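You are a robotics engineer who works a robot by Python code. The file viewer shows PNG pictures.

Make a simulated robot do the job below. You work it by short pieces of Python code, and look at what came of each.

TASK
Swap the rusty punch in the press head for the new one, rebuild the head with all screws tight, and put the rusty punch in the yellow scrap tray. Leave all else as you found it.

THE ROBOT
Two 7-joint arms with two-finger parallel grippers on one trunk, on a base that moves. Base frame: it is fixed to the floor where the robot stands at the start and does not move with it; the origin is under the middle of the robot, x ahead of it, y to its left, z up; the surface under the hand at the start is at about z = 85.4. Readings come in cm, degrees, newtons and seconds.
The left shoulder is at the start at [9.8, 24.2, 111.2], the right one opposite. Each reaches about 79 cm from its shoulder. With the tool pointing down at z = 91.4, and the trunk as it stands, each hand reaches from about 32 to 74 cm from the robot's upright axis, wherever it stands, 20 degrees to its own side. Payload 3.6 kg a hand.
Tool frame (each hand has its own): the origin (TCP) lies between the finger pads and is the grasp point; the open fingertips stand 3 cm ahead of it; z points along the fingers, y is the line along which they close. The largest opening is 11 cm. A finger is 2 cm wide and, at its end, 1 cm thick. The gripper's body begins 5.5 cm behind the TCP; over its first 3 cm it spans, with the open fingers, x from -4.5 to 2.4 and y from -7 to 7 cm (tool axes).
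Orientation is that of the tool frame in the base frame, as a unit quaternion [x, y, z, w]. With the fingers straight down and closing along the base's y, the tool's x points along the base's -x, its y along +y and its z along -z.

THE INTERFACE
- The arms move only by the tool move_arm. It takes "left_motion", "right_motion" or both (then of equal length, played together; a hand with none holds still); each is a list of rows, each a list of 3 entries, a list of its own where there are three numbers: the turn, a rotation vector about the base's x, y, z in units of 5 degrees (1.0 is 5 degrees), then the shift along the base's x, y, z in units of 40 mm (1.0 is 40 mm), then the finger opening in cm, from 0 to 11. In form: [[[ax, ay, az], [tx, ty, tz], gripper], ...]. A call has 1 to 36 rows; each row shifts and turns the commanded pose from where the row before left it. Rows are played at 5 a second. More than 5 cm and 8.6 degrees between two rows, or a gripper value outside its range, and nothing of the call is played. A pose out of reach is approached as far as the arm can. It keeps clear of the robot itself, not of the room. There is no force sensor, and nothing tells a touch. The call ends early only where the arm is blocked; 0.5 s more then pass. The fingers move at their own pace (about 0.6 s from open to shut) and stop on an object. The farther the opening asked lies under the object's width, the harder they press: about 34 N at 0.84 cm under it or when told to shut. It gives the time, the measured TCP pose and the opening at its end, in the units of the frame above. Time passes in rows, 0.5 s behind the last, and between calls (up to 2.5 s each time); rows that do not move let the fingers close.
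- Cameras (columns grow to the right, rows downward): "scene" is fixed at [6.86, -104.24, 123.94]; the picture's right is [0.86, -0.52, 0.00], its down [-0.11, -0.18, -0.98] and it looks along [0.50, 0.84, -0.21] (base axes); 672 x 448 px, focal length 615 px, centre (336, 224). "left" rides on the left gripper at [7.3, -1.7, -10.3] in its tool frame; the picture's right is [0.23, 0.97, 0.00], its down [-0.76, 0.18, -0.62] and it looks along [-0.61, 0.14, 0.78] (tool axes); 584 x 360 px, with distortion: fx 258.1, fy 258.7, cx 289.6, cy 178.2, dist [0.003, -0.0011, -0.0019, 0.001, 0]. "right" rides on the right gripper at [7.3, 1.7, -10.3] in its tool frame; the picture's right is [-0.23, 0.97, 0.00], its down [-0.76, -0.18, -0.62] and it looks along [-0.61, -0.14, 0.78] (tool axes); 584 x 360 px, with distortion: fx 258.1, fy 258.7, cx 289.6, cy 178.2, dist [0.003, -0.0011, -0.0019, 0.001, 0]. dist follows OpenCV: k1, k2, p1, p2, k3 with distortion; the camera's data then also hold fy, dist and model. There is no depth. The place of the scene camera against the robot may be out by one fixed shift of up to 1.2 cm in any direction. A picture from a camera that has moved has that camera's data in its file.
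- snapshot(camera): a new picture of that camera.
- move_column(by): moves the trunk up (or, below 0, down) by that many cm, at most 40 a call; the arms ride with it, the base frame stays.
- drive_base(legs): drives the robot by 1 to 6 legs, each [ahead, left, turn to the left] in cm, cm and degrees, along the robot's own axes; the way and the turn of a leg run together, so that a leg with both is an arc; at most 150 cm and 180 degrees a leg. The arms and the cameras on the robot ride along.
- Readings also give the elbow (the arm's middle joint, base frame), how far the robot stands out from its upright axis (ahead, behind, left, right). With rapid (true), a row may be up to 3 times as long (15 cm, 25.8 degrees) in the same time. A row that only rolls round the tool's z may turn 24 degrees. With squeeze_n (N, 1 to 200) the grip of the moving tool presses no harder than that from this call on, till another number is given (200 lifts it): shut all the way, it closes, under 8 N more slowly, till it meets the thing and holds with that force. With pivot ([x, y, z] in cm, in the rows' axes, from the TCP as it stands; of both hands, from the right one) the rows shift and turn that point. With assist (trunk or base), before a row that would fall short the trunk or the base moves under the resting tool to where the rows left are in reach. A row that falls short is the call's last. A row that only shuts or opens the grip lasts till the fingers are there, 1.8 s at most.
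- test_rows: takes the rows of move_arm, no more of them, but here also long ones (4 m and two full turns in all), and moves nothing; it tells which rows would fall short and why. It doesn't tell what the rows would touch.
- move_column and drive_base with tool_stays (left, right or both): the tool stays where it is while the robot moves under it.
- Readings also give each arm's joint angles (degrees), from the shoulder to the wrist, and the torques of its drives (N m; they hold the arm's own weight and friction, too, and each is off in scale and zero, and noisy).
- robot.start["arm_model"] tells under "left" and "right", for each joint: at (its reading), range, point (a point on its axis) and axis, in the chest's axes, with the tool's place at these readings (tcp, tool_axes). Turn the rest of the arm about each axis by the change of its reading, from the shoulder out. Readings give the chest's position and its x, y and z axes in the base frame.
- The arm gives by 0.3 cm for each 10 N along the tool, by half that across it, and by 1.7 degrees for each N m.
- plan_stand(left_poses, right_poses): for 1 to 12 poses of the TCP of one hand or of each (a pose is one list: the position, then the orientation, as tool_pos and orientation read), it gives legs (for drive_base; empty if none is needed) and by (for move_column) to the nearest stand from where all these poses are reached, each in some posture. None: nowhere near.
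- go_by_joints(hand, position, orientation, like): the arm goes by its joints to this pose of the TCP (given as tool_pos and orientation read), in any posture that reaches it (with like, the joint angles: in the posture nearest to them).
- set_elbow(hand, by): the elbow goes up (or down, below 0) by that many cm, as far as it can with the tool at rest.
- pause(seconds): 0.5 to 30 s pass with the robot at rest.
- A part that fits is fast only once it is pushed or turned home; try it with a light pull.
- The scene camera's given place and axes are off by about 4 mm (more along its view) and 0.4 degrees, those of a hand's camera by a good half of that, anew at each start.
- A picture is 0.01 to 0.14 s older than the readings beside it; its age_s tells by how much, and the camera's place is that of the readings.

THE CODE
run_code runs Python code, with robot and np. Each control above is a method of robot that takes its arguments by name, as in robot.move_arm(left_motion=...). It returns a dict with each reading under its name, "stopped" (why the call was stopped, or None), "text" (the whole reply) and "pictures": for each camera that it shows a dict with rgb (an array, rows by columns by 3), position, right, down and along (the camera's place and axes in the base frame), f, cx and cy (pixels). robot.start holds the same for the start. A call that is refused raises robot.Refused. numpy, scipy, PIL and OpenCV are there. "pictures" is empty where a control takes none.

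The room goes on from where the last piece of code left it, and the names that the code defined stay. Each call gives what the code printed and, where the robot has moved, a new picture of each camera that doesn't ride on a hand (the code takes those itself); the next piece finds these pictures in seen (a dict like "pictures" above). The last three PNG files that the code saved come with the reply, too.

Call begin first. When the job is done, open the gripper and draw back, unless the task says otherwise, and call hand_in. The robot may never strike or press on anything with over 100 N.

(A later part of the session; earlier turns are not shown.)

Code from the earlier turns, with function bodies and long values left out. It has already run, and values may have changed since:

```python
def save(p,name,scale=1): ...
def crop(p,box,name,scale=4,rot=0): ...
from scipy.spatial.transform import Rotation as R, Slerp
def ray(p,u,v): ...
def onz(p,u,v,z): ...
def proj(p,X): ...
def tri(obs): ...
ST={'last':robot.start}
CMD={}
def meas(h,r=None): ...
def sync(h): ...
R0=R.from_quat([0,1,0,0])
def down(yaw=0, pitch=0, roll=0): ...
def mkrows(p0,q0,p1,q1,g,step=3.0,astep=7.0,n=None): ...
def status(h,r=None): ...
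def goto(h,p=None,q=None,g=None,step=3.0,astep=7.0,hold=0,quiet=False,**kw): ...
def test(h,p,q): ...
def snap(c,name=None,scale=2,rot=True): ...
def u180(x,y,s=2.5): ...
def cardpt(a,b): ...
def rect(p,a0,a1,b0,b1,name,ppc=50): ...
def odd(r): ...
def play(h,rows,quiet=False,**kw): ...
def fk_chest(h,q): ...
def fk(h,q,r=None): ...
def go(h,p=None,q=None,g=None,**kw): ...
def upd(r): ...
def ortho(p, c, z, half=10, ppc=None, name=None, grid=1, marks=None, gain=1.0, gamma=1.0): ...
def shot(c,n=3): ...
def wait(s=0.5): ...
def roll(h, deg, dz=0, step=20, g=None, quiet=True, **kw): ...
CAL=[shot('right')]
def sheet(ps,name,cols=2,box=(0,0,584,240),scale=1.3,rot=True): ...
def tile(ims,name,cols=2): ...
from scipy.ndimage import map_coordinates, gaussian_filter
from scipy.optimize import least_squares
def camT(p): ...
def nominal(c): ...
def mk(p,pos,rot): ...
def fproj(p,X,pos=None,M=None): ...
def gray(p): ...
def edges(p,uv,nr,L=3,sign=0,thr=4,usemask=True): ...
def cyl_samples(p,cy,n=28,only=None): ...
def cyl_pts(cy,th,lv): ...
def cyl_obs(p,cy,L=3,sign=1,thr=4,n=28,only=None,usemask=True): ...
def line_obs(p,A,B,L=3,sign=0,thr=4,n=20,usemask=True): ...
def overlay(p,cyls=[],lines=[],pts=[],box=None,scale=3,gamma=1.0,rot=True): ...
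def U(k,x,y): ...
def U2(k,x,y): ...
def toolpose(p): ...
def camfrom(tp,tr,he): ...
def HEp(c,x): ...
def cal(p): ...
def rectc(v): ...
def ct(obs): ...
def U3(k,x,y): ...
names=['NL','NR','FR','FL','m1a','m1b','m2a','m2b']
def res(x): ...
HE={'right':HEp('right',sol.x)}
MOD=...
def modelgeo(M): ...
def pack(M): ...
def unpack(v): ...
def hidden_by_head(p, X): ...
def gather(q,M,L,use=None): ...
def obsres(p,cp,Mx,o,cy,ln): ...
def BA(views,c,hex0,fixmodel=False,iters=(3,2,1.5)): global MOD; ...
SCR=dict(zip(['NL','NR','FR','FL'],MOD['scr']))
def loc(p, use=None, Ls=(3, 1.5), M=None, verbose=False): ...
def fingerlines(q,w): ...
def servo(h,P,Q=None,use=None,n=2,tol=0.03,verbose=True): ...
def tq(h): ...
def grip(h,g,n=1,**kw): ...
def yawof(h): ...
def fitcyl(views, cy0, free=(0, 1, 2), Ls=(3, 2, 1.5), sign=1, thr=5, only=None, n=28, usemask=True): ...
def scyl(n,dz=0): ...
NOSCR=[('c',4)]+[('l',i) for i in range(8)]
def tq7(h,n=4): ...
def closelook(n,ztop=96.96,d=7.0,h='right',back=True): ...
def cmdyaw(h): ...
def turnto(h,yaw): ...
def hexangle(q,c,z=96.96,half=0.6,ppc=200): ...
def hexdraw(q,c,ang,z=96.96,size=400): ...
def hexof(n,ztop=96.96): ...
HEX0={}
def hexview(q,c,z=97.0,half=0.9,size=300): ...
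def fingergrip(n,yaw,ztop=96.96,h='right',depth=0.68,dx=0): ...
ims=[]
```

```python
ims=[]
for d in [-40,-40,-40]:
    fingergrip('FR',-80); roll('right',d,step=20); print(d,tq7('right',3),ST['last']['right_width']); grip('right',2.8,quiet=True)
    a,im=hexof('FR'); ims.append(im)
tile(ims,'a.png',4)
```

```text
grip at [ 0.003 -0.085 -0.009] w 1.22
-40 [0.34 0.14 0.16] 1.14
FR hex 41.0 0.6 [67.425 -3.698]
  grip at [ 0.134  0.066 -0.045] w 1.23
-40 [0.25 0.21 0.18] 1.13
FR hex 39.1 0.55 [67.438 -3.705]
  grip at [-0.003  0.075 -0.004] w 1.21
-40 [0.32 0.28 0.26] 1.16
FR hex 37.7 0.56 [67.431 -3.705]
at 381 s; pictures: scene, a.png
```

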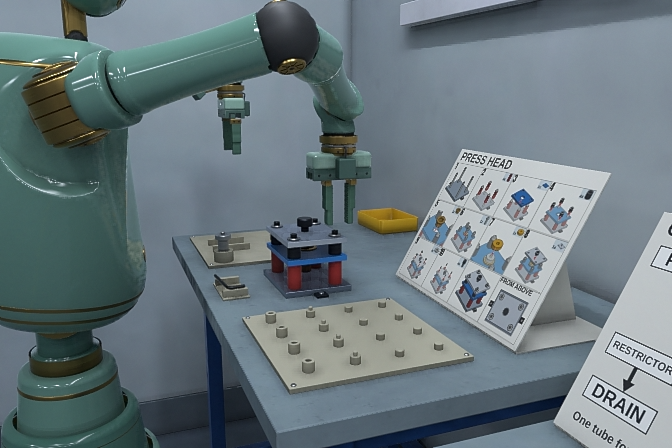

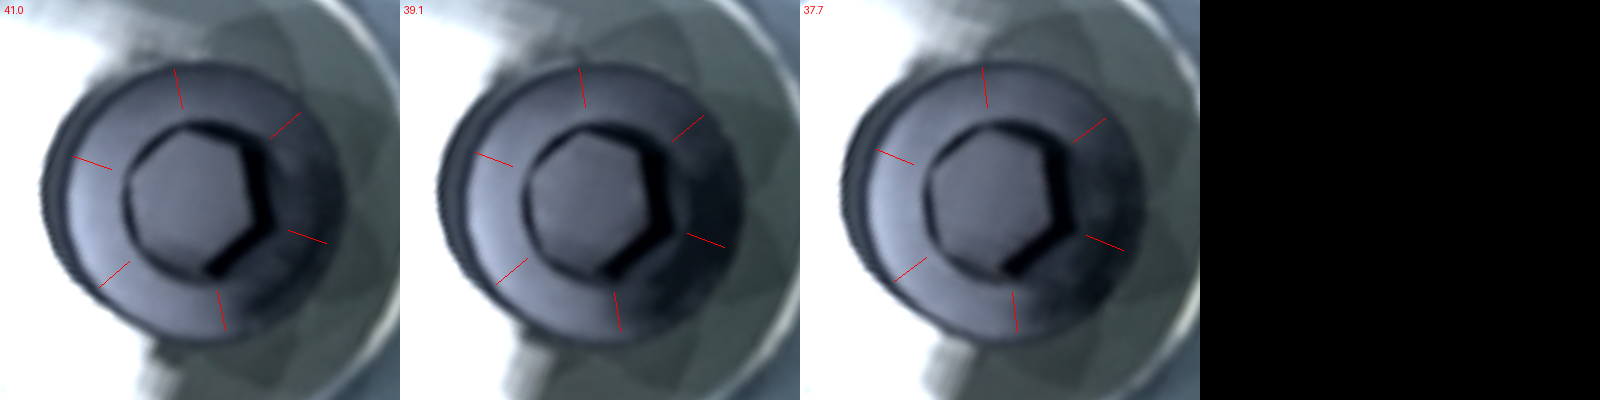

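```python
VW=[mk(p,*p['best']) for p in CAL]
for n in names[:4]:
    print(n,fitcyl(VW,(*SCR[n],95.8,96.15,1.3),free=(0,1,3,4),sign=0,thr=4,n=36,Ls=(2,1.5)))
turnto('right',-100)
goto('right',[58,-8,104],down(-100),g=11)
VM=[]
for P,Q in [([52,-22,99],down(-100)),([50,-30,98],down(-100,-10)),([50,-16,97],down(-100,-5)),([52,-24,98],down(-190,0))]:
    goto('right',P,Q); wait(); VM.append(loc(shot('right'),use=[('l',i) for i in range(4,8)],verbose=True))
sheet(VM,'a.png')
ortho(VM[0],(51,-24),87.5,12,name='b.png')
```

```text
NL (array([61.232,  9.577, 95.8  , 96.197,  1.294]), 0.22478428469765205, 476)
NR (array([59.157, -2.269, 95.8  , 96.192,  1.286]), 0.2991117985415379, 560)
FR (array([67.454, -3.736, 95.8  , 96.087,  1.298]), 0.25530562394330203, 616)
FL (array([69.528,  8.124, 95.8  , 96.121,  1.301]), 0.22386245902473678, 496)
right t=382.5 pos [ 58.04  -7.89 104.04] err [0.04 0.11 0.04] rerr [ 0.088  0.074 -0.139] w 11.02 stopped None
right t=384.1 pos [ 51.97 -22.13  98.86] err [-0.03 -0.13 -0.14] rerr [0.176 0.147 0.022] w 11.02 stopped None
loc d [ 0.001 -0.032  0.061 -0.035 -0.005  0.021] n 35 tool [ 51.997 -22.113  98.851]
right t=385.7 pos [ 50.21 -30.02  97.75] err [ 0.21 -0.02 -0.25] rerr [ 0.011 -0.027  0.065] w 11.02 stopped None
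loc d [-0.05   0.013  0.041  0.015  0.019  0.005] n 30 tool [ 50.158 -30.135  97.833]
right t=387.7 pos [ 50.19 -15.95  96.9 ] err [ 0.19  0.05 -0.1 ] rerr [ 0.066  0.271 -0.054] w 11.02 stopped None
loc d [-0.047 -0.028 -0.031  0.011  0.04  -0.012] n 27 tool [ 50.115 -16.123  96.891]
right t=391.2 pos [ 51.92 -24.08  98.03] err [-0.08 -0.08  0.03] rerr [ 0.094 -0.238 -0.327] w 11.02 stopped None
loc d [-0.012  0.076  0.042  0.05   0.003  0.007] n 24 tool [ 51.934 -24.018  98.004]
at 392 s; pictures: scene, a.png, b.png
```

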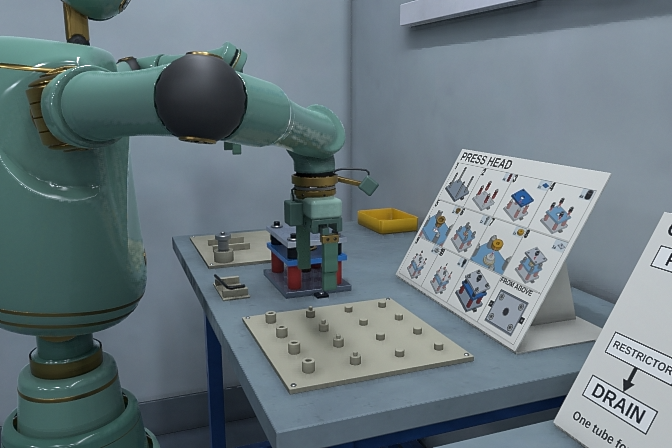

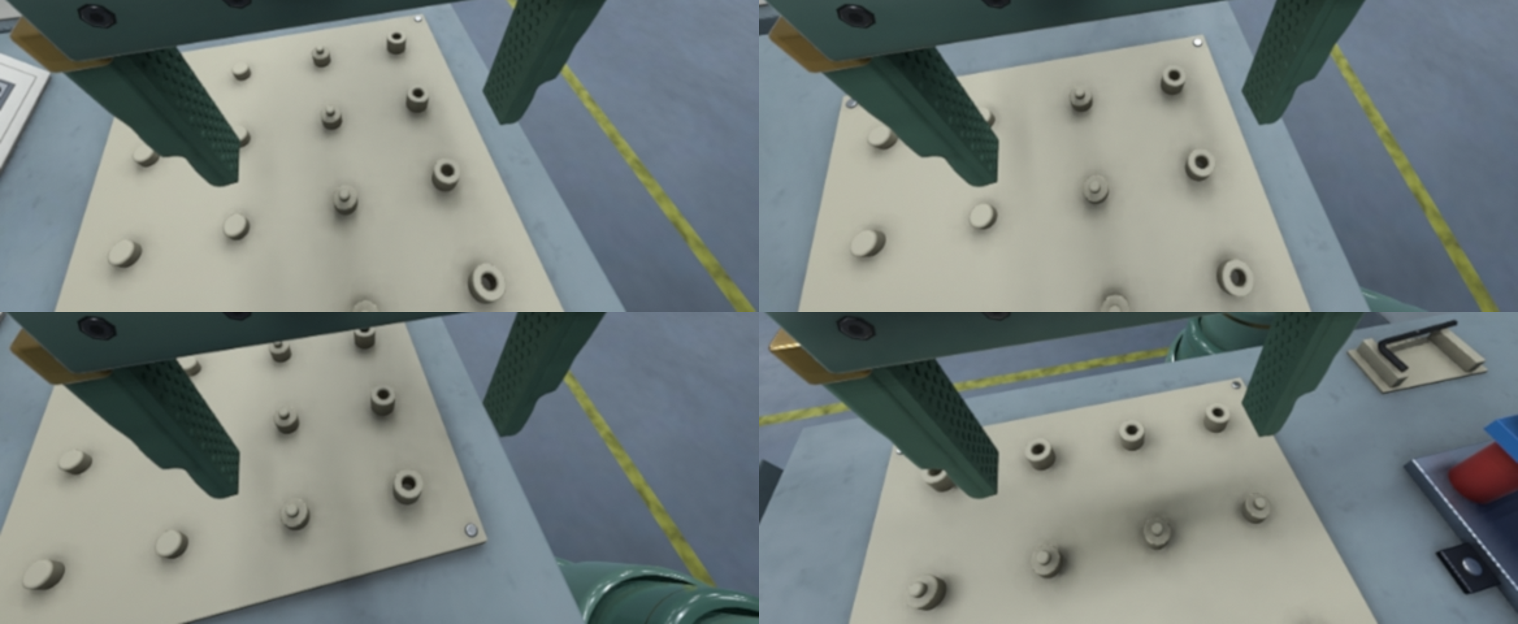

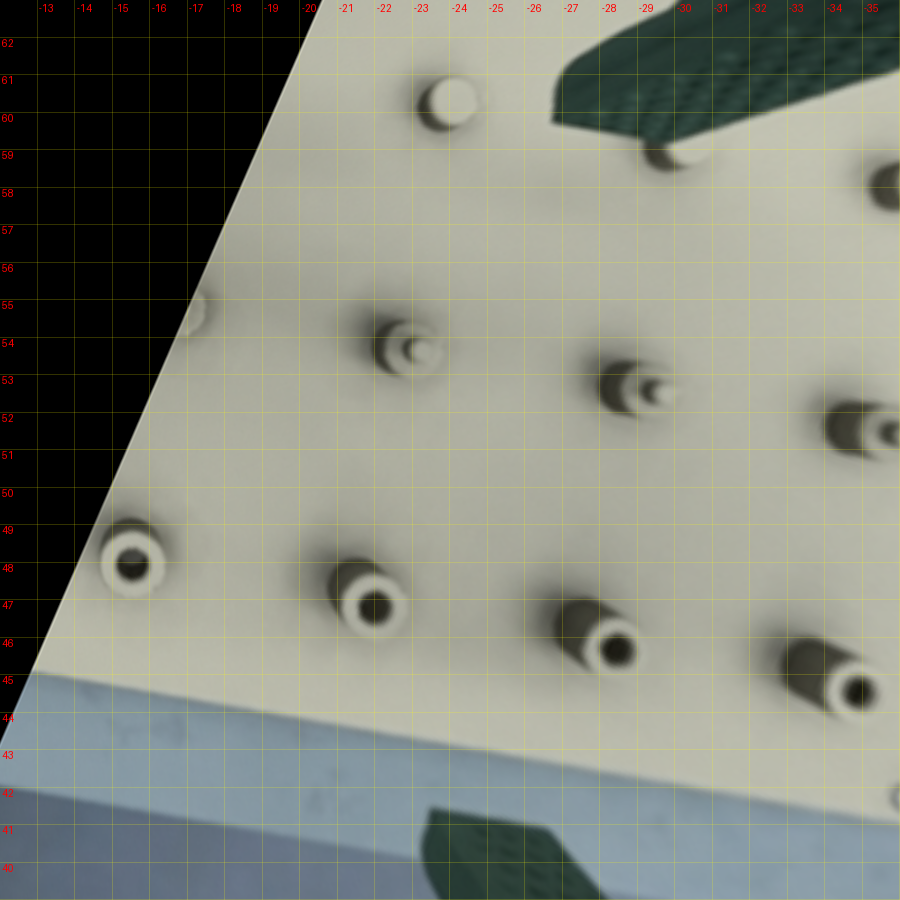

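```python
SOC=[]
for c in [(47.95,-15.55),(46.8,-21.95),(45.7,-28.35),(44.55,-34.75)]:
    r=fitcyl(VM,(*c,86,87.4,0.45),free=(0,1,3,4),only='fulltop',Ls=(4,2,1.5),thr=6); print(r); SOC.append(r[0])
PEG=[]
e=np.array([np.cos(np.radians(-9.95)),np.sin(np.radians(-9.95))])
for c in SOC:
    r=fitcyl(VM,(*(c[:2]+6.9*e+0.0*np.array([0.17,0.98])),85.8,87.0,0.75),free=(0,1,3,4),sign=0,Ls=(4,3,2,1.5),thr=2); print(r); PEG.append(r[0])
tile([overlay(q,SOC+PEG,box=(150,0,450,220),scale=2.6) for q in VM],'a.png',2)
crop(VM[2],(320,50,400,160),'b.png',8,180)
```

```text
(array([ 47.908, -15.521,  86.   ,  87.365,   0.424]), 0.2235583550222755, 84)
(array([ 46.747, -22.037,  86.   ,  87.336,   0.431]), 0.18082214559598503, 112)
(array([ 45.614, -28.54 ,  86.   ,  87.36 ,   0.43 ]), 0.10413508052447143, 92)
(array([ 44.45 , -35.062,  86.   ,  87.323,   0.42 ]), 0.09765000689032341, 67)
(array([ 54.796, -16.879,  85.8  ,  87.07 ,   0.652]), 0.352055418245969, 53)
(array([ 53.683, -23.202,  85.8  ,  87.054,   0.771]), 0.22169377255463055, 85)
(array([ 52.523, -29.717,  85.8  ,  87.131,   0.775]), 0.1404339541721524, 83)
(array([ 51.378, -36.25 ,  85.8  ,  86.45 ,   0.794]), 0.13241063864545533, 70)
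at 392 s; pictures: a.png, b.png
```

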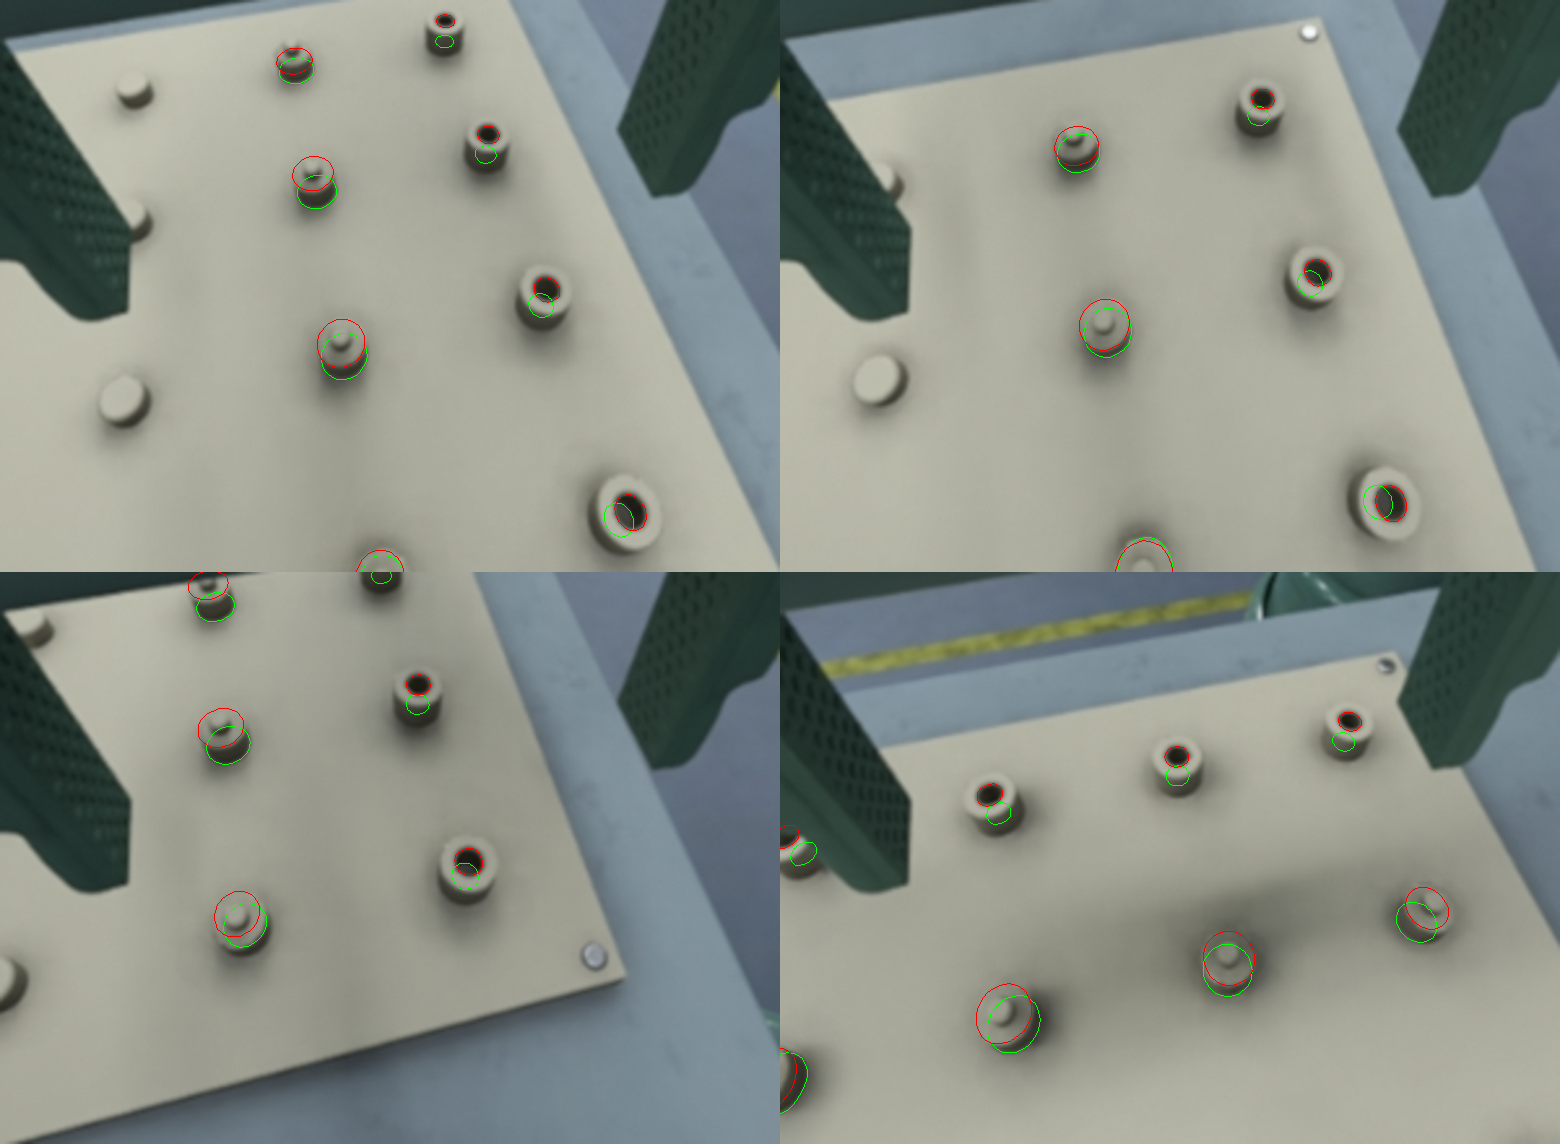

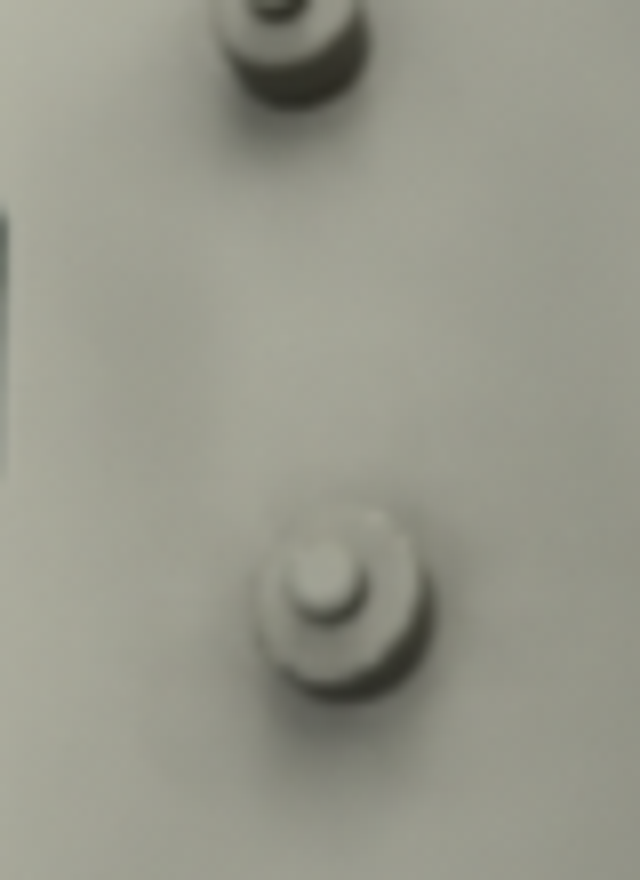

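```python
e_=np.array([np.cos(np.radians(-9.95)),np.sin(np.radians(-9.95))])
SOCK=[np.array(c[:2]) for c in SOC]; PEGS=[c+7.0*e_ for c in SOCK]
ZT={n:96.96 for n in names[:4]}
USE=list(NOSCR)
def j7(h='right'): return ST['last'][h+'_joint angles'][6]
def zfit(q,n):
    best=None
    for dz in (0,-0.1,0.1):
        c,m,k=fitcyl([q],scyl(n,ZT[n]-96.96+dz),free=(2,),Ls=(2.5,1.5))
        if best is None or m<best[1]: best=(c[3],m,k)
    return best
def above(n,h='right',g=2.7,yaw=None):
    x,y=SCR[n]; p0=CMD[h][0]
    if p0[2]<103: goto(h,[p0[0],p0[1],103.5],quiet=True)
    yaw=cmdyaw(h) if yaw is None else yaw
    turnto(h,yaw)
    goto(h,[x,y,103.5],down(yaw),g=g,quiet=True); goto(h,[x,y,ZT[n]+2.9],quiet=True)
def stroke(n,sgn,deg=None,depth=0.66,h='right',release=True,follow=True,lim=163,step=15):
    # sgn +1: loosen (ccw from above)
    x,y=SCR[n]
    if CMD[h][2]<2: grip(h,2.7,quiet=True)
    back=j7(h)-sgn*lim
    if abs(back)>3: roll(h,back,step=22)
    wait(); yaw=cmdyaw(h)
    q=loc(shot(h,2),USE); z,m,k=zfit(q,n); zb=ZT[n]
    if k>8 and abs(z-ZT[n])<0.25: ZT[n]=max(z,96.96)
    q=servo(h,[x,y,ZT[n]+3-depth],down(yaw),use=USE,n=2,tol=0.06,verbose=False)
    grip(h,0,quiet=True); w0=ST['last'][h+'_width']
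    d=deg or 2*lim-4
    dz=sgn*d/360*0.125 if follow else 0
    if sgn<0: dz=max(dz,96.96-ZT[n])
    roll(h,sgn*d,dz=dz,step=step); t=tq(h)[6]; w1=ST['last'][h+'_width']
    print(n,'z %.3f (exp %.3f, m %.2f k %d)'%(z,zb,m,k),'grip err',(q['tool'][0]-[x,y,ZT[n]+3-depth]).round(2),'w',w0,w1,'tq',t)
    ZT[n]+=dz
    if release: grip(h,2.7,quiet=True)
    return q
goto('right',[55,-15,104],down(-190),quiet=True)
above('NR')
ims=[]
for i in range(4):
    q=stroke('NR',1); ims.append(overlay(q,[scyl('NR',ZT['NR']-96.96-0.11)],box=(240,20,360,130),scale=3.3,gamma=0.6))
tile(ims,'a.png',4)
```

```text
NR z 96.942 (exp 96.960, m 0.18 k 28) grip err [-0.02 -0.01 -0.  ] w 1.15 1.17 tq 0.15
NR z 97.008 (exp 97.072, m 0.50 k 28) grip err [ 0.01  0.05 -0.14] w 1.16 1.16 tq 0.16
NR z 97.038 (exp 97.120, m 0.37 k 25) grip err [0.01 0.1  0.01] w 1.2 1.2 tq 0.15
NR z 97.224 (exp 97.150, m 0.34 k 25) grip err [-0.02  0.06 -0.08] w 1.16 1.16 tq 0.16
at 441 s; pictures: scene, a.png
```

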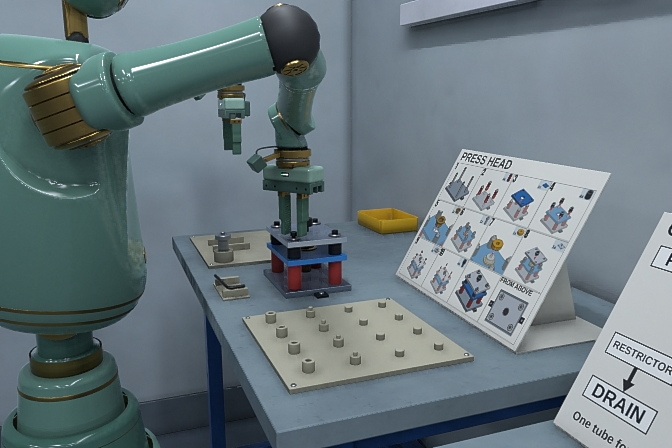

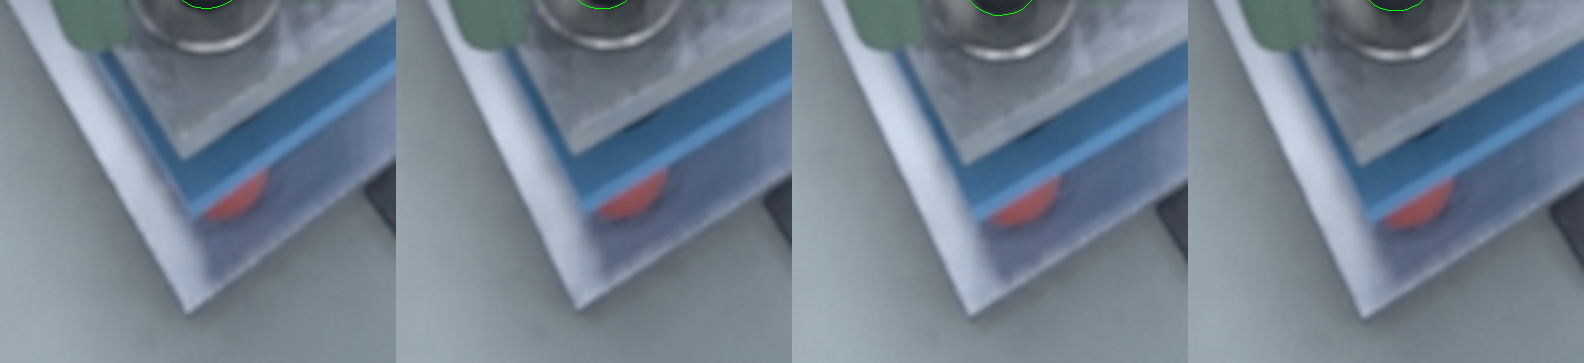

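```python
def zfit(V,n):
    best=None
    for dz in (0,-0.12,0.12):
        c,m,k=fitcyl(V,scyl(n,ZT[n]-96.96+dz),free=(2,),Ls=(2.5,1.5))
        if best is None or m<best[1]: best=(c[3],m,k)
    return best
BOX=(250,80,370,190)
def stroke(n,sgn,deg=None,depth=0.66,h='right',release=True,follow=True,lim=163,step=15,turn=True):
    x,y=SCR[n]; V=[]
    if CMD[h][2]<2: grip(h,2.7,quiet=True)
    back=j7(h)-sgn*lim
    if abs(back)>200:
        for a in (back-np.sign(back)*180,np.sign(back)*90,np.sign(back)*90):
            roll(h,a,step=22); wait(); V.append(loc(shot(h,2),USE))
    else:
        if abs(back)>3: roll(h,back,step=22)
        wait(); V.append(loc(shot(h,2),USE))
    yaw=cmdyaw(h)
    z,m,k=zfit(V,n); zb=ZT[n]
    if k>8 and abs(z-ZT[n])<0.3: ZT[n]=max(z,96.96)
    ims=[overlay(q,[scyl(n,z-96.96)],box=BOX,scale=3,gamma=0.6) for q in V]
    if not turn: print(n,'z %.3f (exp %.3f, m %.2f k %d)'%(z,zb,m,k)); return ims
    q=servo(h,[x,y,ZT[n]+3-depth],down(yaw),use=USE,n=2,tol=0.06,verbose=False)
    grip(h,0,quiet=True); w0=ST['last'][h+'_width']
    d=deg or 2*lim-4
    dz=sgn*d/360*0.125 if follow else 0
    if sgn<0: dz=max(dz,96.96-ZT[n])
    roll(h,sgn*d,dz=dz,step=step); t=tq(h)[6]; w1=ST['last'][h+'_width']
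    print(n,'z %.3f (exp %.3f, m %.2f k %d)'%(z,zb,m,k),'grip err',(q['tool'][0]-[x,y,ZT[n]+3-depth]).round(2),'w',w0,w1,'tq',t)
    ZT[n]+=dz
    if release: grip(h,2.7,quiet=True)
    return ims
ims=[]
for i in range(2): ims+=stroke('NR',1)
ims+=stroke('NR',1,turn=False)
tile(ims,'a.png',3)
```

```text
NR z 97.362 (exp 97.336, m 0.26 k 65) grip err [-0.01  0.01  0.03] w 1.19 1.19 tq 0.16
NR z 97.486 (exp 97.474, m 0.30 k 61) grip err [-0.01 -0.05  0.05] w 1.2 1.2 tq 0.18
NR z 97.572 (exp 97.598, m 0.29 k 62)
at 476 s; pictures: scene, a.png
```

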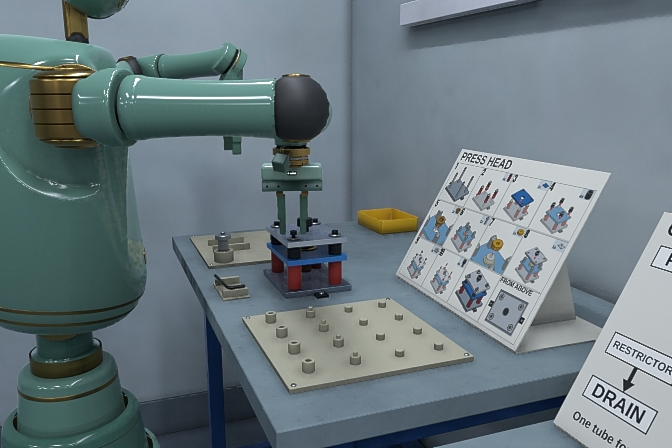

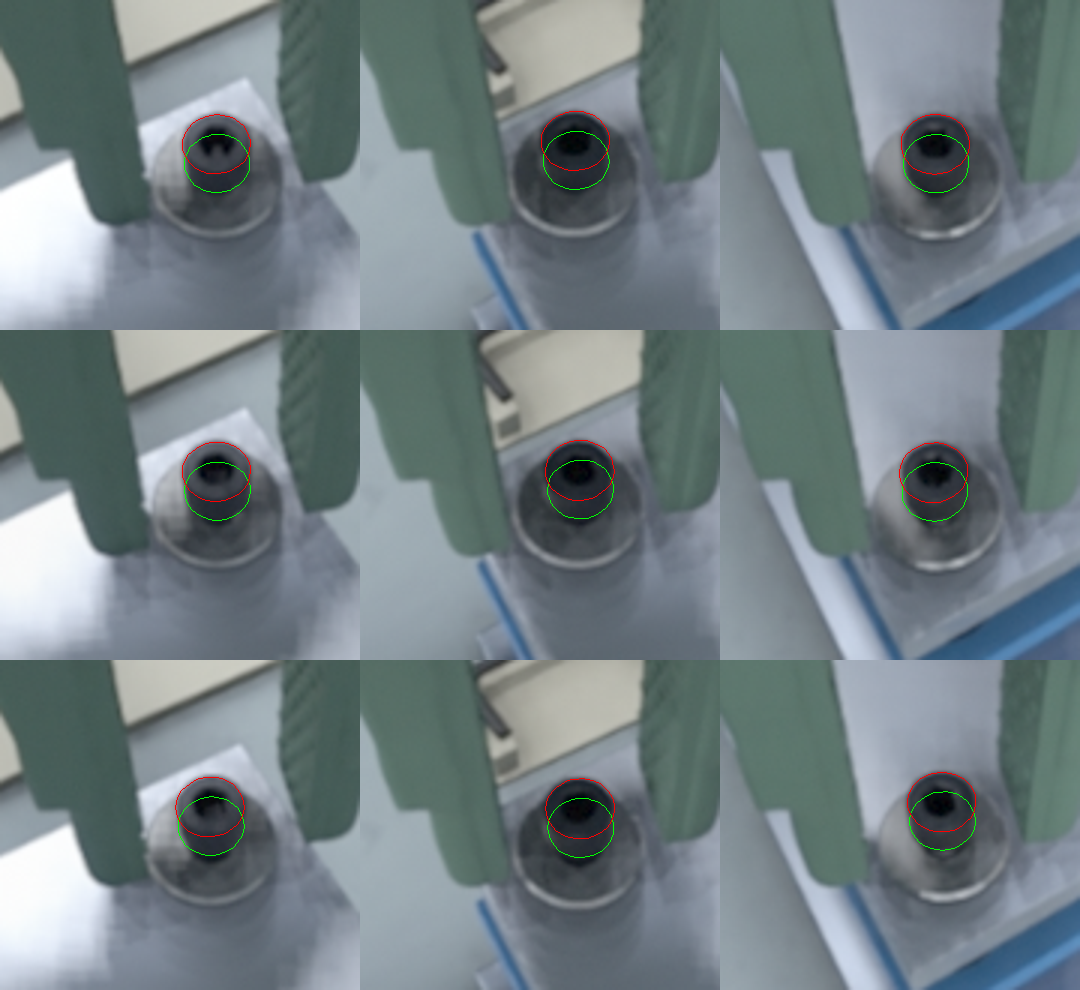

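```python
def Fz(h='right',t0=None):
    # force on the tool (N, base frame) from the change of joint torques
    r=ST['last']; p,M,ax,pts=fk(h,r[h+'_joint angles']); J=np.array([np.cross(ax[i],p-pts[i])/100 for i in range(7)])
    dt=np.array(r[h+'_joint torques'])-t0; w=1/np.array([.4,.4,.25,.25,.06,.06,.04])
    return -np.linalg.lstsq(J*w[:,None],dt*w,rcond=None)[0]
def pulltest(n,h='right',d=0.3):
    wait(); qa=loc(shot(h,2),USE); t0=np.array(tq(h))
    play(h,[[[0,0,0],[0,0,d/4],0]],quiet=True); F=Fz(h,t0); qb=loc(shot(h,2),USE)
    rise=qb['tool'][0][2]-qa['tool'][0][2]
    print('  pull: rise %.2f'%rise,'F',F.round(1),'w',ST['last'][h+'_width'])
    return qa,qb,rise,F
stroke('NR',1,release=False)
qa,qb,rise,F=pulltest('NR')
tile([overlay(q,box=BOX,scale=5,gamma=0.6) for q in (qa,qb)],'a.png',2)
```

```text
NR z 97.519 (exp 97.572, m 0.38 k 20) grip err [ 0.    0.05 -0.04] w 1.16 1.15 tq 0.21
  pull: rise 0.26 F [ 0.3  0.1 -0.8] w 1.15
at 485 s; pictures: scene, a.png
```

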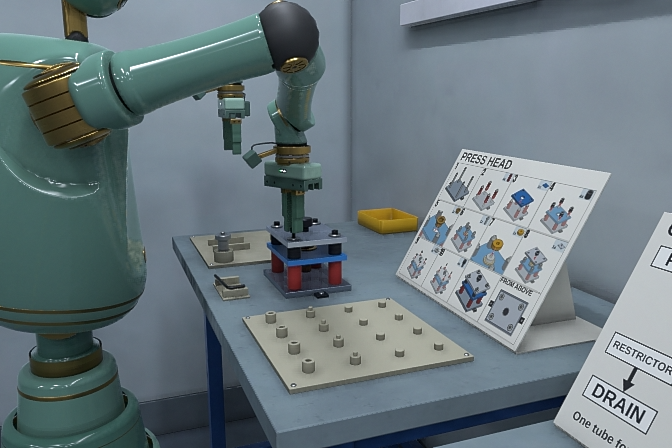

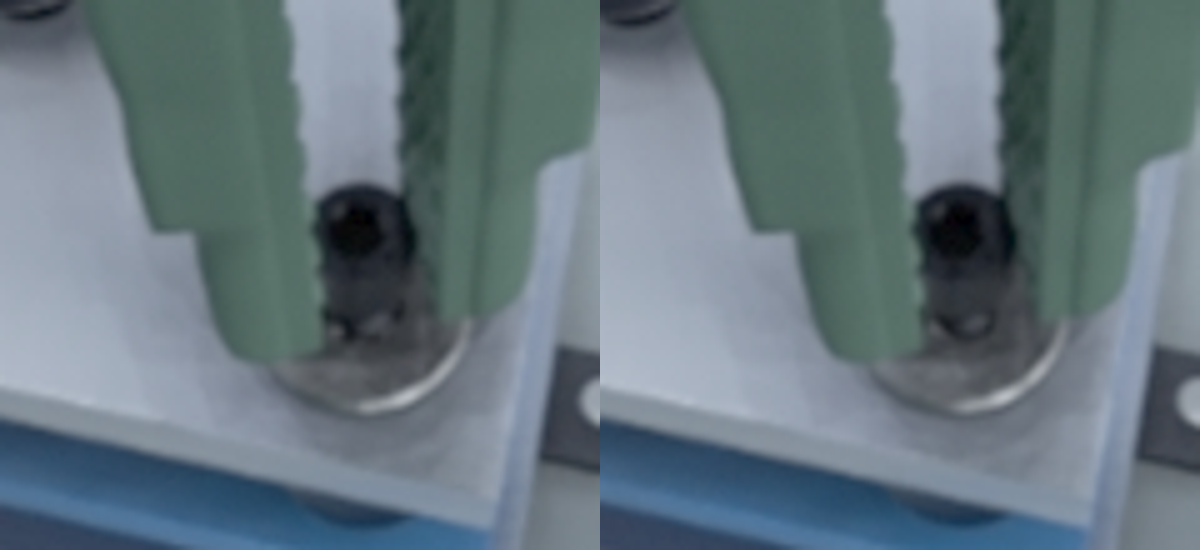

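```python
p0=CMD['right'][0].copy()
goto('right',p0+[0,0,1.2],step=0.4); goto('right',p0+[0,0,4],step=1); 
turnto('right',-100); wait()
q=loc(shot('right',4),USE)
def toolcam(p):
    # picture in the tool's frame, with z turned up (x forward = -tool x)
    he=HE[p['cam']]; return mk(p,R0.apply(he[0]),R0*he[1])
tc=toolcam(q)
c,m,k=fitcyl([tc],(0,0,-3.05,-2.34,0.627),free=(0,2),Ls=(3,2),only='top',usemask=False); print(c,m,k)
a=overlay(tc,[c,(c[0],c[1],c[2]-1.2,c[2],0.4)],box=BOX,scale=5,gamma=0.6)
tile([a,overlay(tc,box=BOX,scale=5,gamma=0.6)],'a.png')
overlay(q,scale=2.5).save('b.png')
s_=shot('scene',4); crop(s_,(260,190,360,270),'c.png',10)
```

```text
right t=486.2 pos [ 59.13  -2.33 101.56] err [-0.01  -0.092  0.675] rerr [0.056 0.107 0.444] w 1.15 stopped None
right t=487.3 pos [ 59.13  -2.29 104.39] err [-0.01  -0.052  0.705] rerr [0.04  0.22  0.444] w 1.15 stopped None
[-0.341  0.    -2.425 -1.715  0.627] 0.16480388082638125 10
at 489 s; pictures: scene, a.png, b.png, c.png
```

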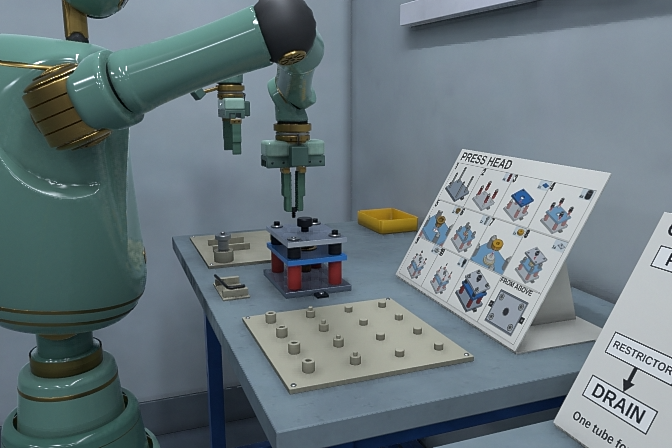

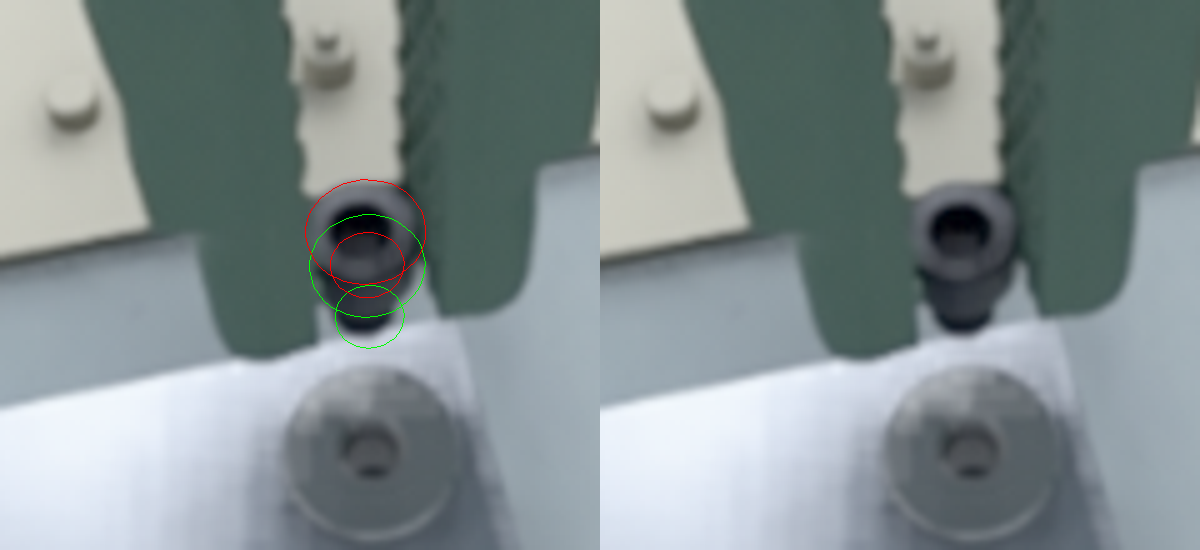

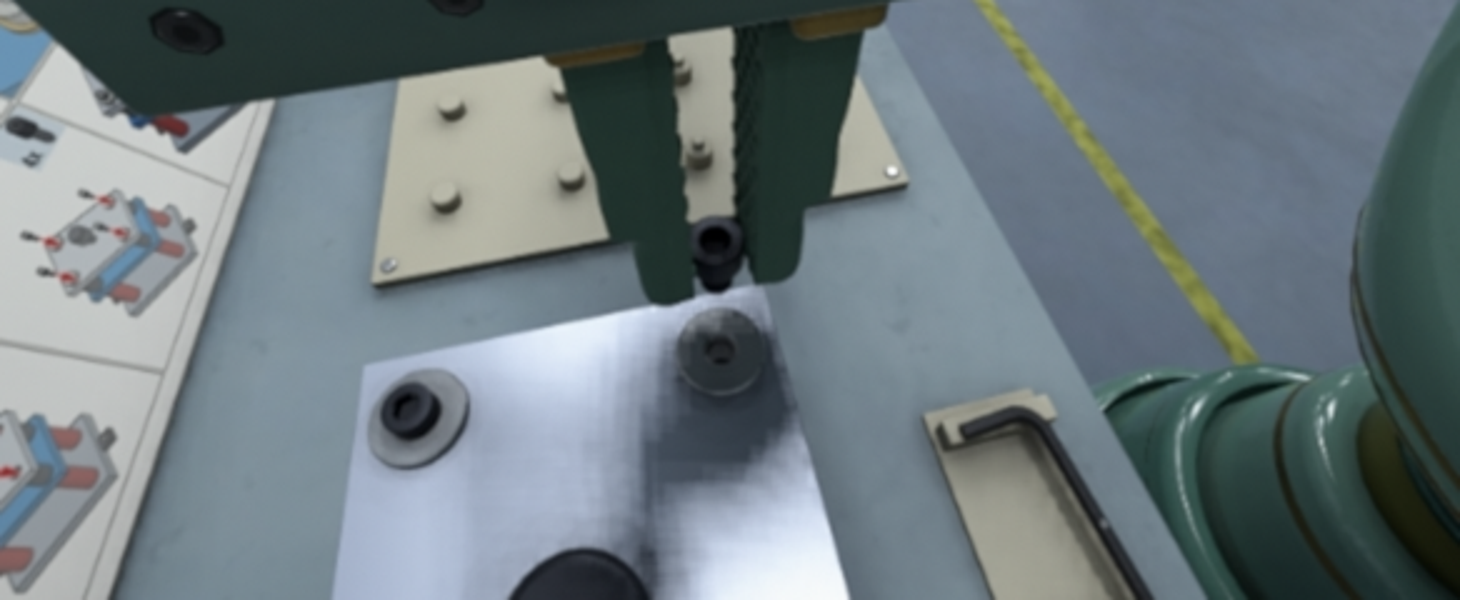

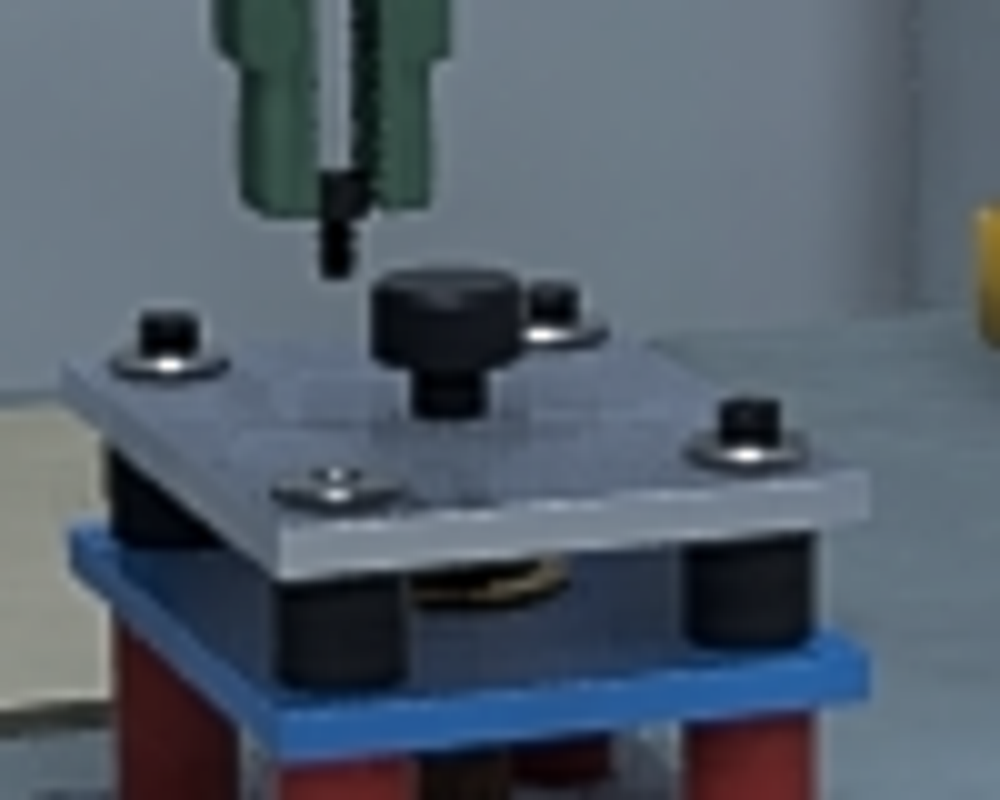

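```python
def FC(cy,only=None,sign=1,thr=5,n=28): return dict(t='c',cy=tuple(cy),only=only,sign=sign,thr=thr,n=n)
def FL(A,B,low=False,n=16): return dict(t='l',A=np.array(A,float),B=np.array(B,float),low=low,n=n)
def Frect(v,low=False):
    C=rectc(v); return [FL(C[i],C[(i+1)%4],low) for i in range(4)]
def gatherF(q,F,L):
    o=[]
    for f in F:
        if f['t']=='c':
            c=f['cy']
            if (np.array([c[0],c[1],c[3]])-q['position'])@q['along']<3: continue
            th,lv,e,nr=cyl_obs(q,c,L,f['sign'],f['thr'],f['n'],f['only'])
            if len(th)>3: o.append((cyl_pts(c,th,lv),e,nr))
        else:
            A,B=f['A'],f['B']; s_,e,nr=line_obs(q,A,B,L=L,thr=4,n=f['n']); X=A+s_[:,None]*(B-A)
            if f['low'] and len(s_): k=~hidden_by_head(q,X); X,e,nr=X[k],e[k],nr[k]
            if len(X)>2: o.append((X,e,nr))
    if not o: return np.zeros((0,3)),np.zeros((0,2)),np.zeros((0,2))
    return [np.vstack([a[i] for a in o]) for i in range(3)]
def locF(p,F,Ls=(3,1.5),verbose=False):
    gray(p); tp,tr=toolpose(p); d=np.zeros(6); he=HE[p['cam']]
    cam=lambda d:camfrom(tp+d[:3],R.from_rotvec(d[3:],degrees=True)*tr,he)
    for L in Ls:
        X,E,N=gatherF(mk(p,*cam(d)),F,L)
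        def f(d):
            cp,cr=cam(d); r=((fproj(p,X,cp,cr.as_matrix())-E)*N).sum(1)/.5 if len(X) else np.zeros(0)
            return np.r_[np.sign(r)*np.sqrt(np.log1p(r*r)),d[:3]/.05,d[3:]/.07]
        s_=least_squares(f,d); d=s_.x
    q=mk(p,*cam(d)); q['tool']=(tp+d[:3],R.from_rotvec(d[3:],degrees=True)*tr); q['n']=len(X)
    if verbose: print('loc d',d,'n',len(X),'tool',q['tool'][0])
    return q
_loc_old=loc
def loc(p,use=None,**kw):
    if use and isinstance(use[0],dict): return locF(p,use,**kw)
    return _loc_old(p,use,**kw)
F_MAT=Frect(MOD['mat1'],True)
def F_SOC(empty): return [FC((*SOCK[i],86,87.35,0.427),'fulltop') for i in empty]
EMPTY=[0,1,2,3]
def rebase(h,q=None):
    # set my record of the command to the pose that is really reached
    CMD[h][0]=(q['tool'][0] if q else meas(h)[0]).copy(); CMD[h][1]=q['tool'][1] if q else meas(h)[1]
rebase('right',q)
c,m,k=fitcyl([tc],(0,0,-3.02,-2.31,0.627),free=(0,),Ls=(3,2),only='top',usemask=False); print(c,m,k)
c2,m,k=fitcyl([tc],(c[0],0,-3,-2.31,0.34),free=(0,1,3),Ls=(3,2),only='fulltop',usemask=False,thr=2); print(c2,m,k)
print(qa['tool'][1].inv().apply(np.r_[SCR['NR'],97.6]-qa['tool'][0]))
goto('right',[*SOCK[0],103],down(-100)); goto('right',[*SOCK[0],94]); wait()
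q=servo('right',[*SOCK[0],94],down(-100),use=F_MAT+F_SOC(EMPTY)); rebase('right',q)
overlay(q,[f['cy'] for f in F_SOC(EMPTY)],box=(200,0,420,200),scale=4,gamma=0.7).save('a.png')
```

```text
[ 0.04   0.    -3.02  -2.31   0.627] 0.056799829248834185 8
[ 0.019 -0.005 -3.    -2.31   0.352] 0.06835471657779131 28
[0.046 0.025 2.507]
right t=491.1 pos [ 47.84 -15.34 102.92] err [-0.068  0.181 -0.08 ] rerr [ 0.147 -0.176  0.183] w 1.15 stopped None
right t=492.1 pos [ 47.8  -15.6   93.74] err [-0.108 -0.079 -0.26 ] rerr [0.    0.    0.183] w 1.15 stopped None
 servo err [0.022 0.06  0.131] [-0.037  0.012 -0.206]
 servo err [ 0.005 -0.003 -0.062] [-0.101  0.034  0.327]
 servo err [-0.046  0.009  0.022] [-0.094 -0.13  -0.168]
at 495 s; pictures: scene, a.png
```

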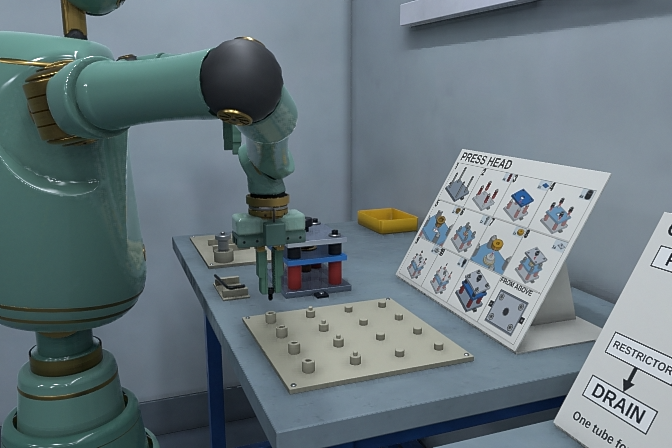

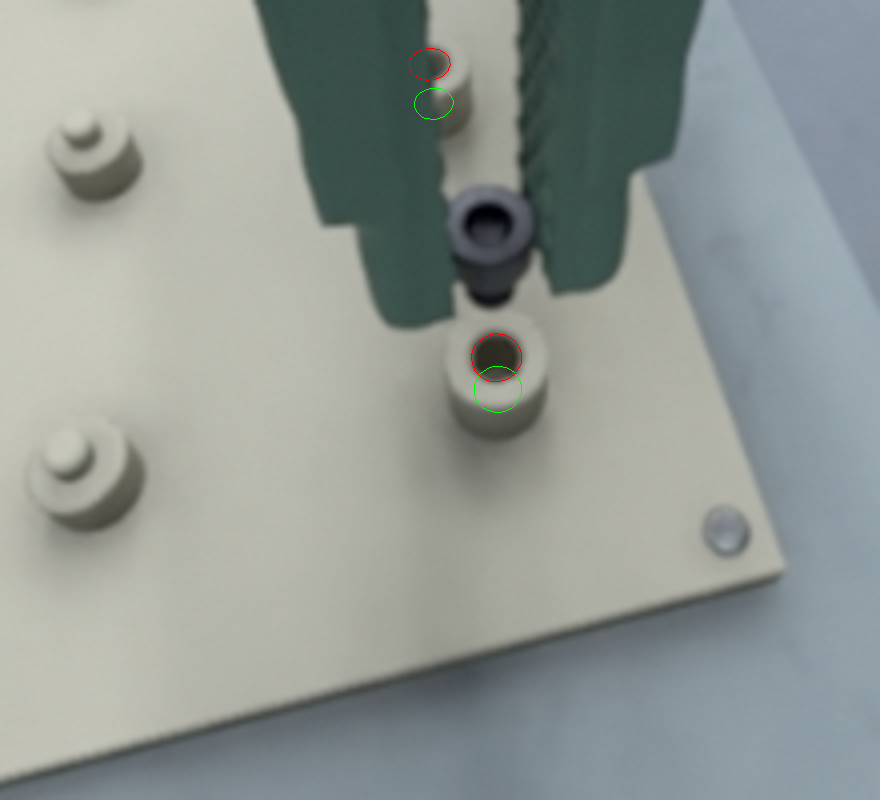

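```python
def descend(h,z1,step=0.25,fmax=7,feat=None,verbose=True):
    wait(); t0=np.array(tq(h)); wait(); t0=(t0+np.array(tq(h)))/2; log=[]
    while CMD[h][0][2]>z1+1e-3:
        d=min(step,CMD[h][0][2]-z1); play(h,[[[0,0,0],[0,0,-d/4],CMD[h][2]]],quiet=True); F=Fz(h,t0)
        log.append((round(CMD[h][0][2],2),float(meas(h)[0][2]),F.round(1).tolist()))
        if F[2]>fmax:
            wait(); F2=Fz(h,t0)
            if F2[2]>fmax*0.7:
                if verbose: [print('  ',*l) for l in log]
                print('  contact',F2.round(1)); return False
    if verbose: [print('  ',*l) for l in log]
    return True
goto('right',[*SOCK[0],92.0],step=1,quiet=True); wait()
q=servo('right',[*SOCK[0],92.0],down(-100),use=F_MAT+F_SOC(EMPTY[1:]),n=2); rebase('right',q)
ok=descend('right',90.6)
q2=loc(shot('right'),F_MAT,verbose=True)
tile([overlay(q,box=BOX,scale=5,gamma=0.7),overlay(q2,box=BOX,scale=5,gamma=0.7)],'a.png')
```

```text
servo err [ 0.084 -0.053  0.008] [-0.07  -0.048 -0.209]
 servo err [ 0.002 -0.026  0.03 ] [0.047 0.154 0.147]
 servo err [ 0.005  0.065 -0.084] [0.008 0.184 0.177]
   91.83 91.84 [-0.2, 0.2, -0.1]
   91.58 91.38 [-0.1, -0.1, -0.5]
   91.33 91.28 [-0.1, -0.2, 0.1]
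   91.08 90.99 [-0.2, -0.3, 0.4]
   90.83 90.79 [0.2, -0.6, 0.2]
   90.6 90.47 [0.1, -0.3, -0.4]
loc d [ 0.007  0.008 -0.004  0.002  0.002  0.016] n 11 tool [ 47.851 -15.495  90.53 ]
at 502 s; pictures: scene, a.png
```

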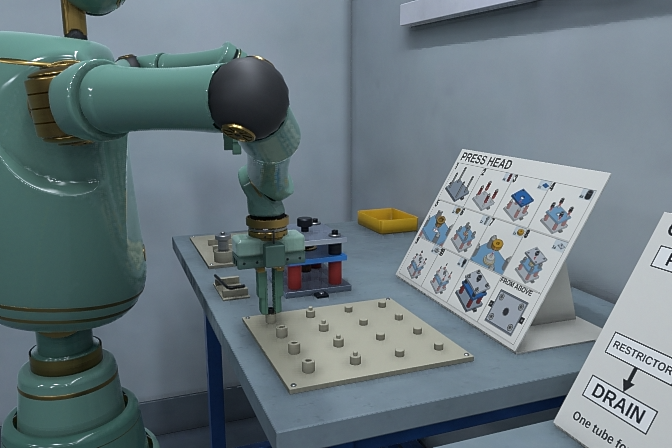

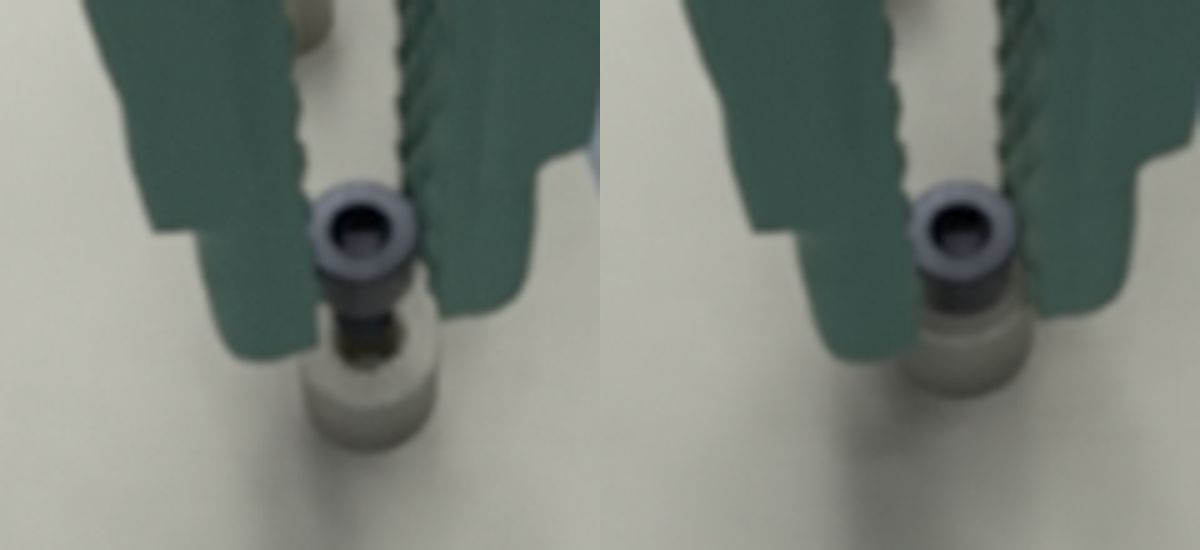

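```python
grip('right',2.7,quiet=True); goto('right',[*SOCK[0],94],quiet=True); EMPTY.remove(0); wait()
q=loc(shot('right'),F_MAT+F_SOC(EMPTY)); ims=[overlay(q,box=(220,30,400,190),scale=2,gamma=0.7)]
print(fitcyl([q],(*SOCK[0],87.42,88.13,0.627),free=(0,1)))
above('FR',yaw=-200); wait(); rebase('right',loc(shot('right'),USE))
for i in range(3): im=stroke('FR',1); status('right')
ims+=stroke('FR',1,turn=False)
tile(ims,'a.png',4)
```

```text
(array([ 47.868, -15.542,  87.42 ,  88.13 ,   0.627]), 0.21154375898322358, 28)
FR z 96.882 (exp 96.960, m 0.26 k 28) grip err [ 0.02  0.01 -0.04] w 1.23 1.18 tq 0.16
right t=521.0 pos [67.38 -3.61 99.48] err [-0.111  0.293  0.036] rerr [-0.172 -0.107  0.112] w 2.69 stopped None
FR z 96.994 (exp 97.072, m 0.29 k 74) grip err [ 0.06 -0.02 -0.07] w 1.14 1.14 tq 0.15
right t=535.3 pos [67.53 -3.6  99.57] err [-0.023  0.213  0.273] rerr [-0.509 -0.138  0.287] w 2.66 stopped None
FR z 97.109 (exp 97.106, m 0.26 k 75) grip err [ 0.02 -0.12  0.01] w 1.22 1.22 tq 0.17
right t=549.9 pos [67.57 -3.65 99.68] err [0.021 0.251 0.279] rerr [-0.038  0.324  0.286] w 2.72 stopped None
FR z 97.252 (exp 97.221, m 0.27 k 65)
at 556 s; pictures: scene, a.png
```

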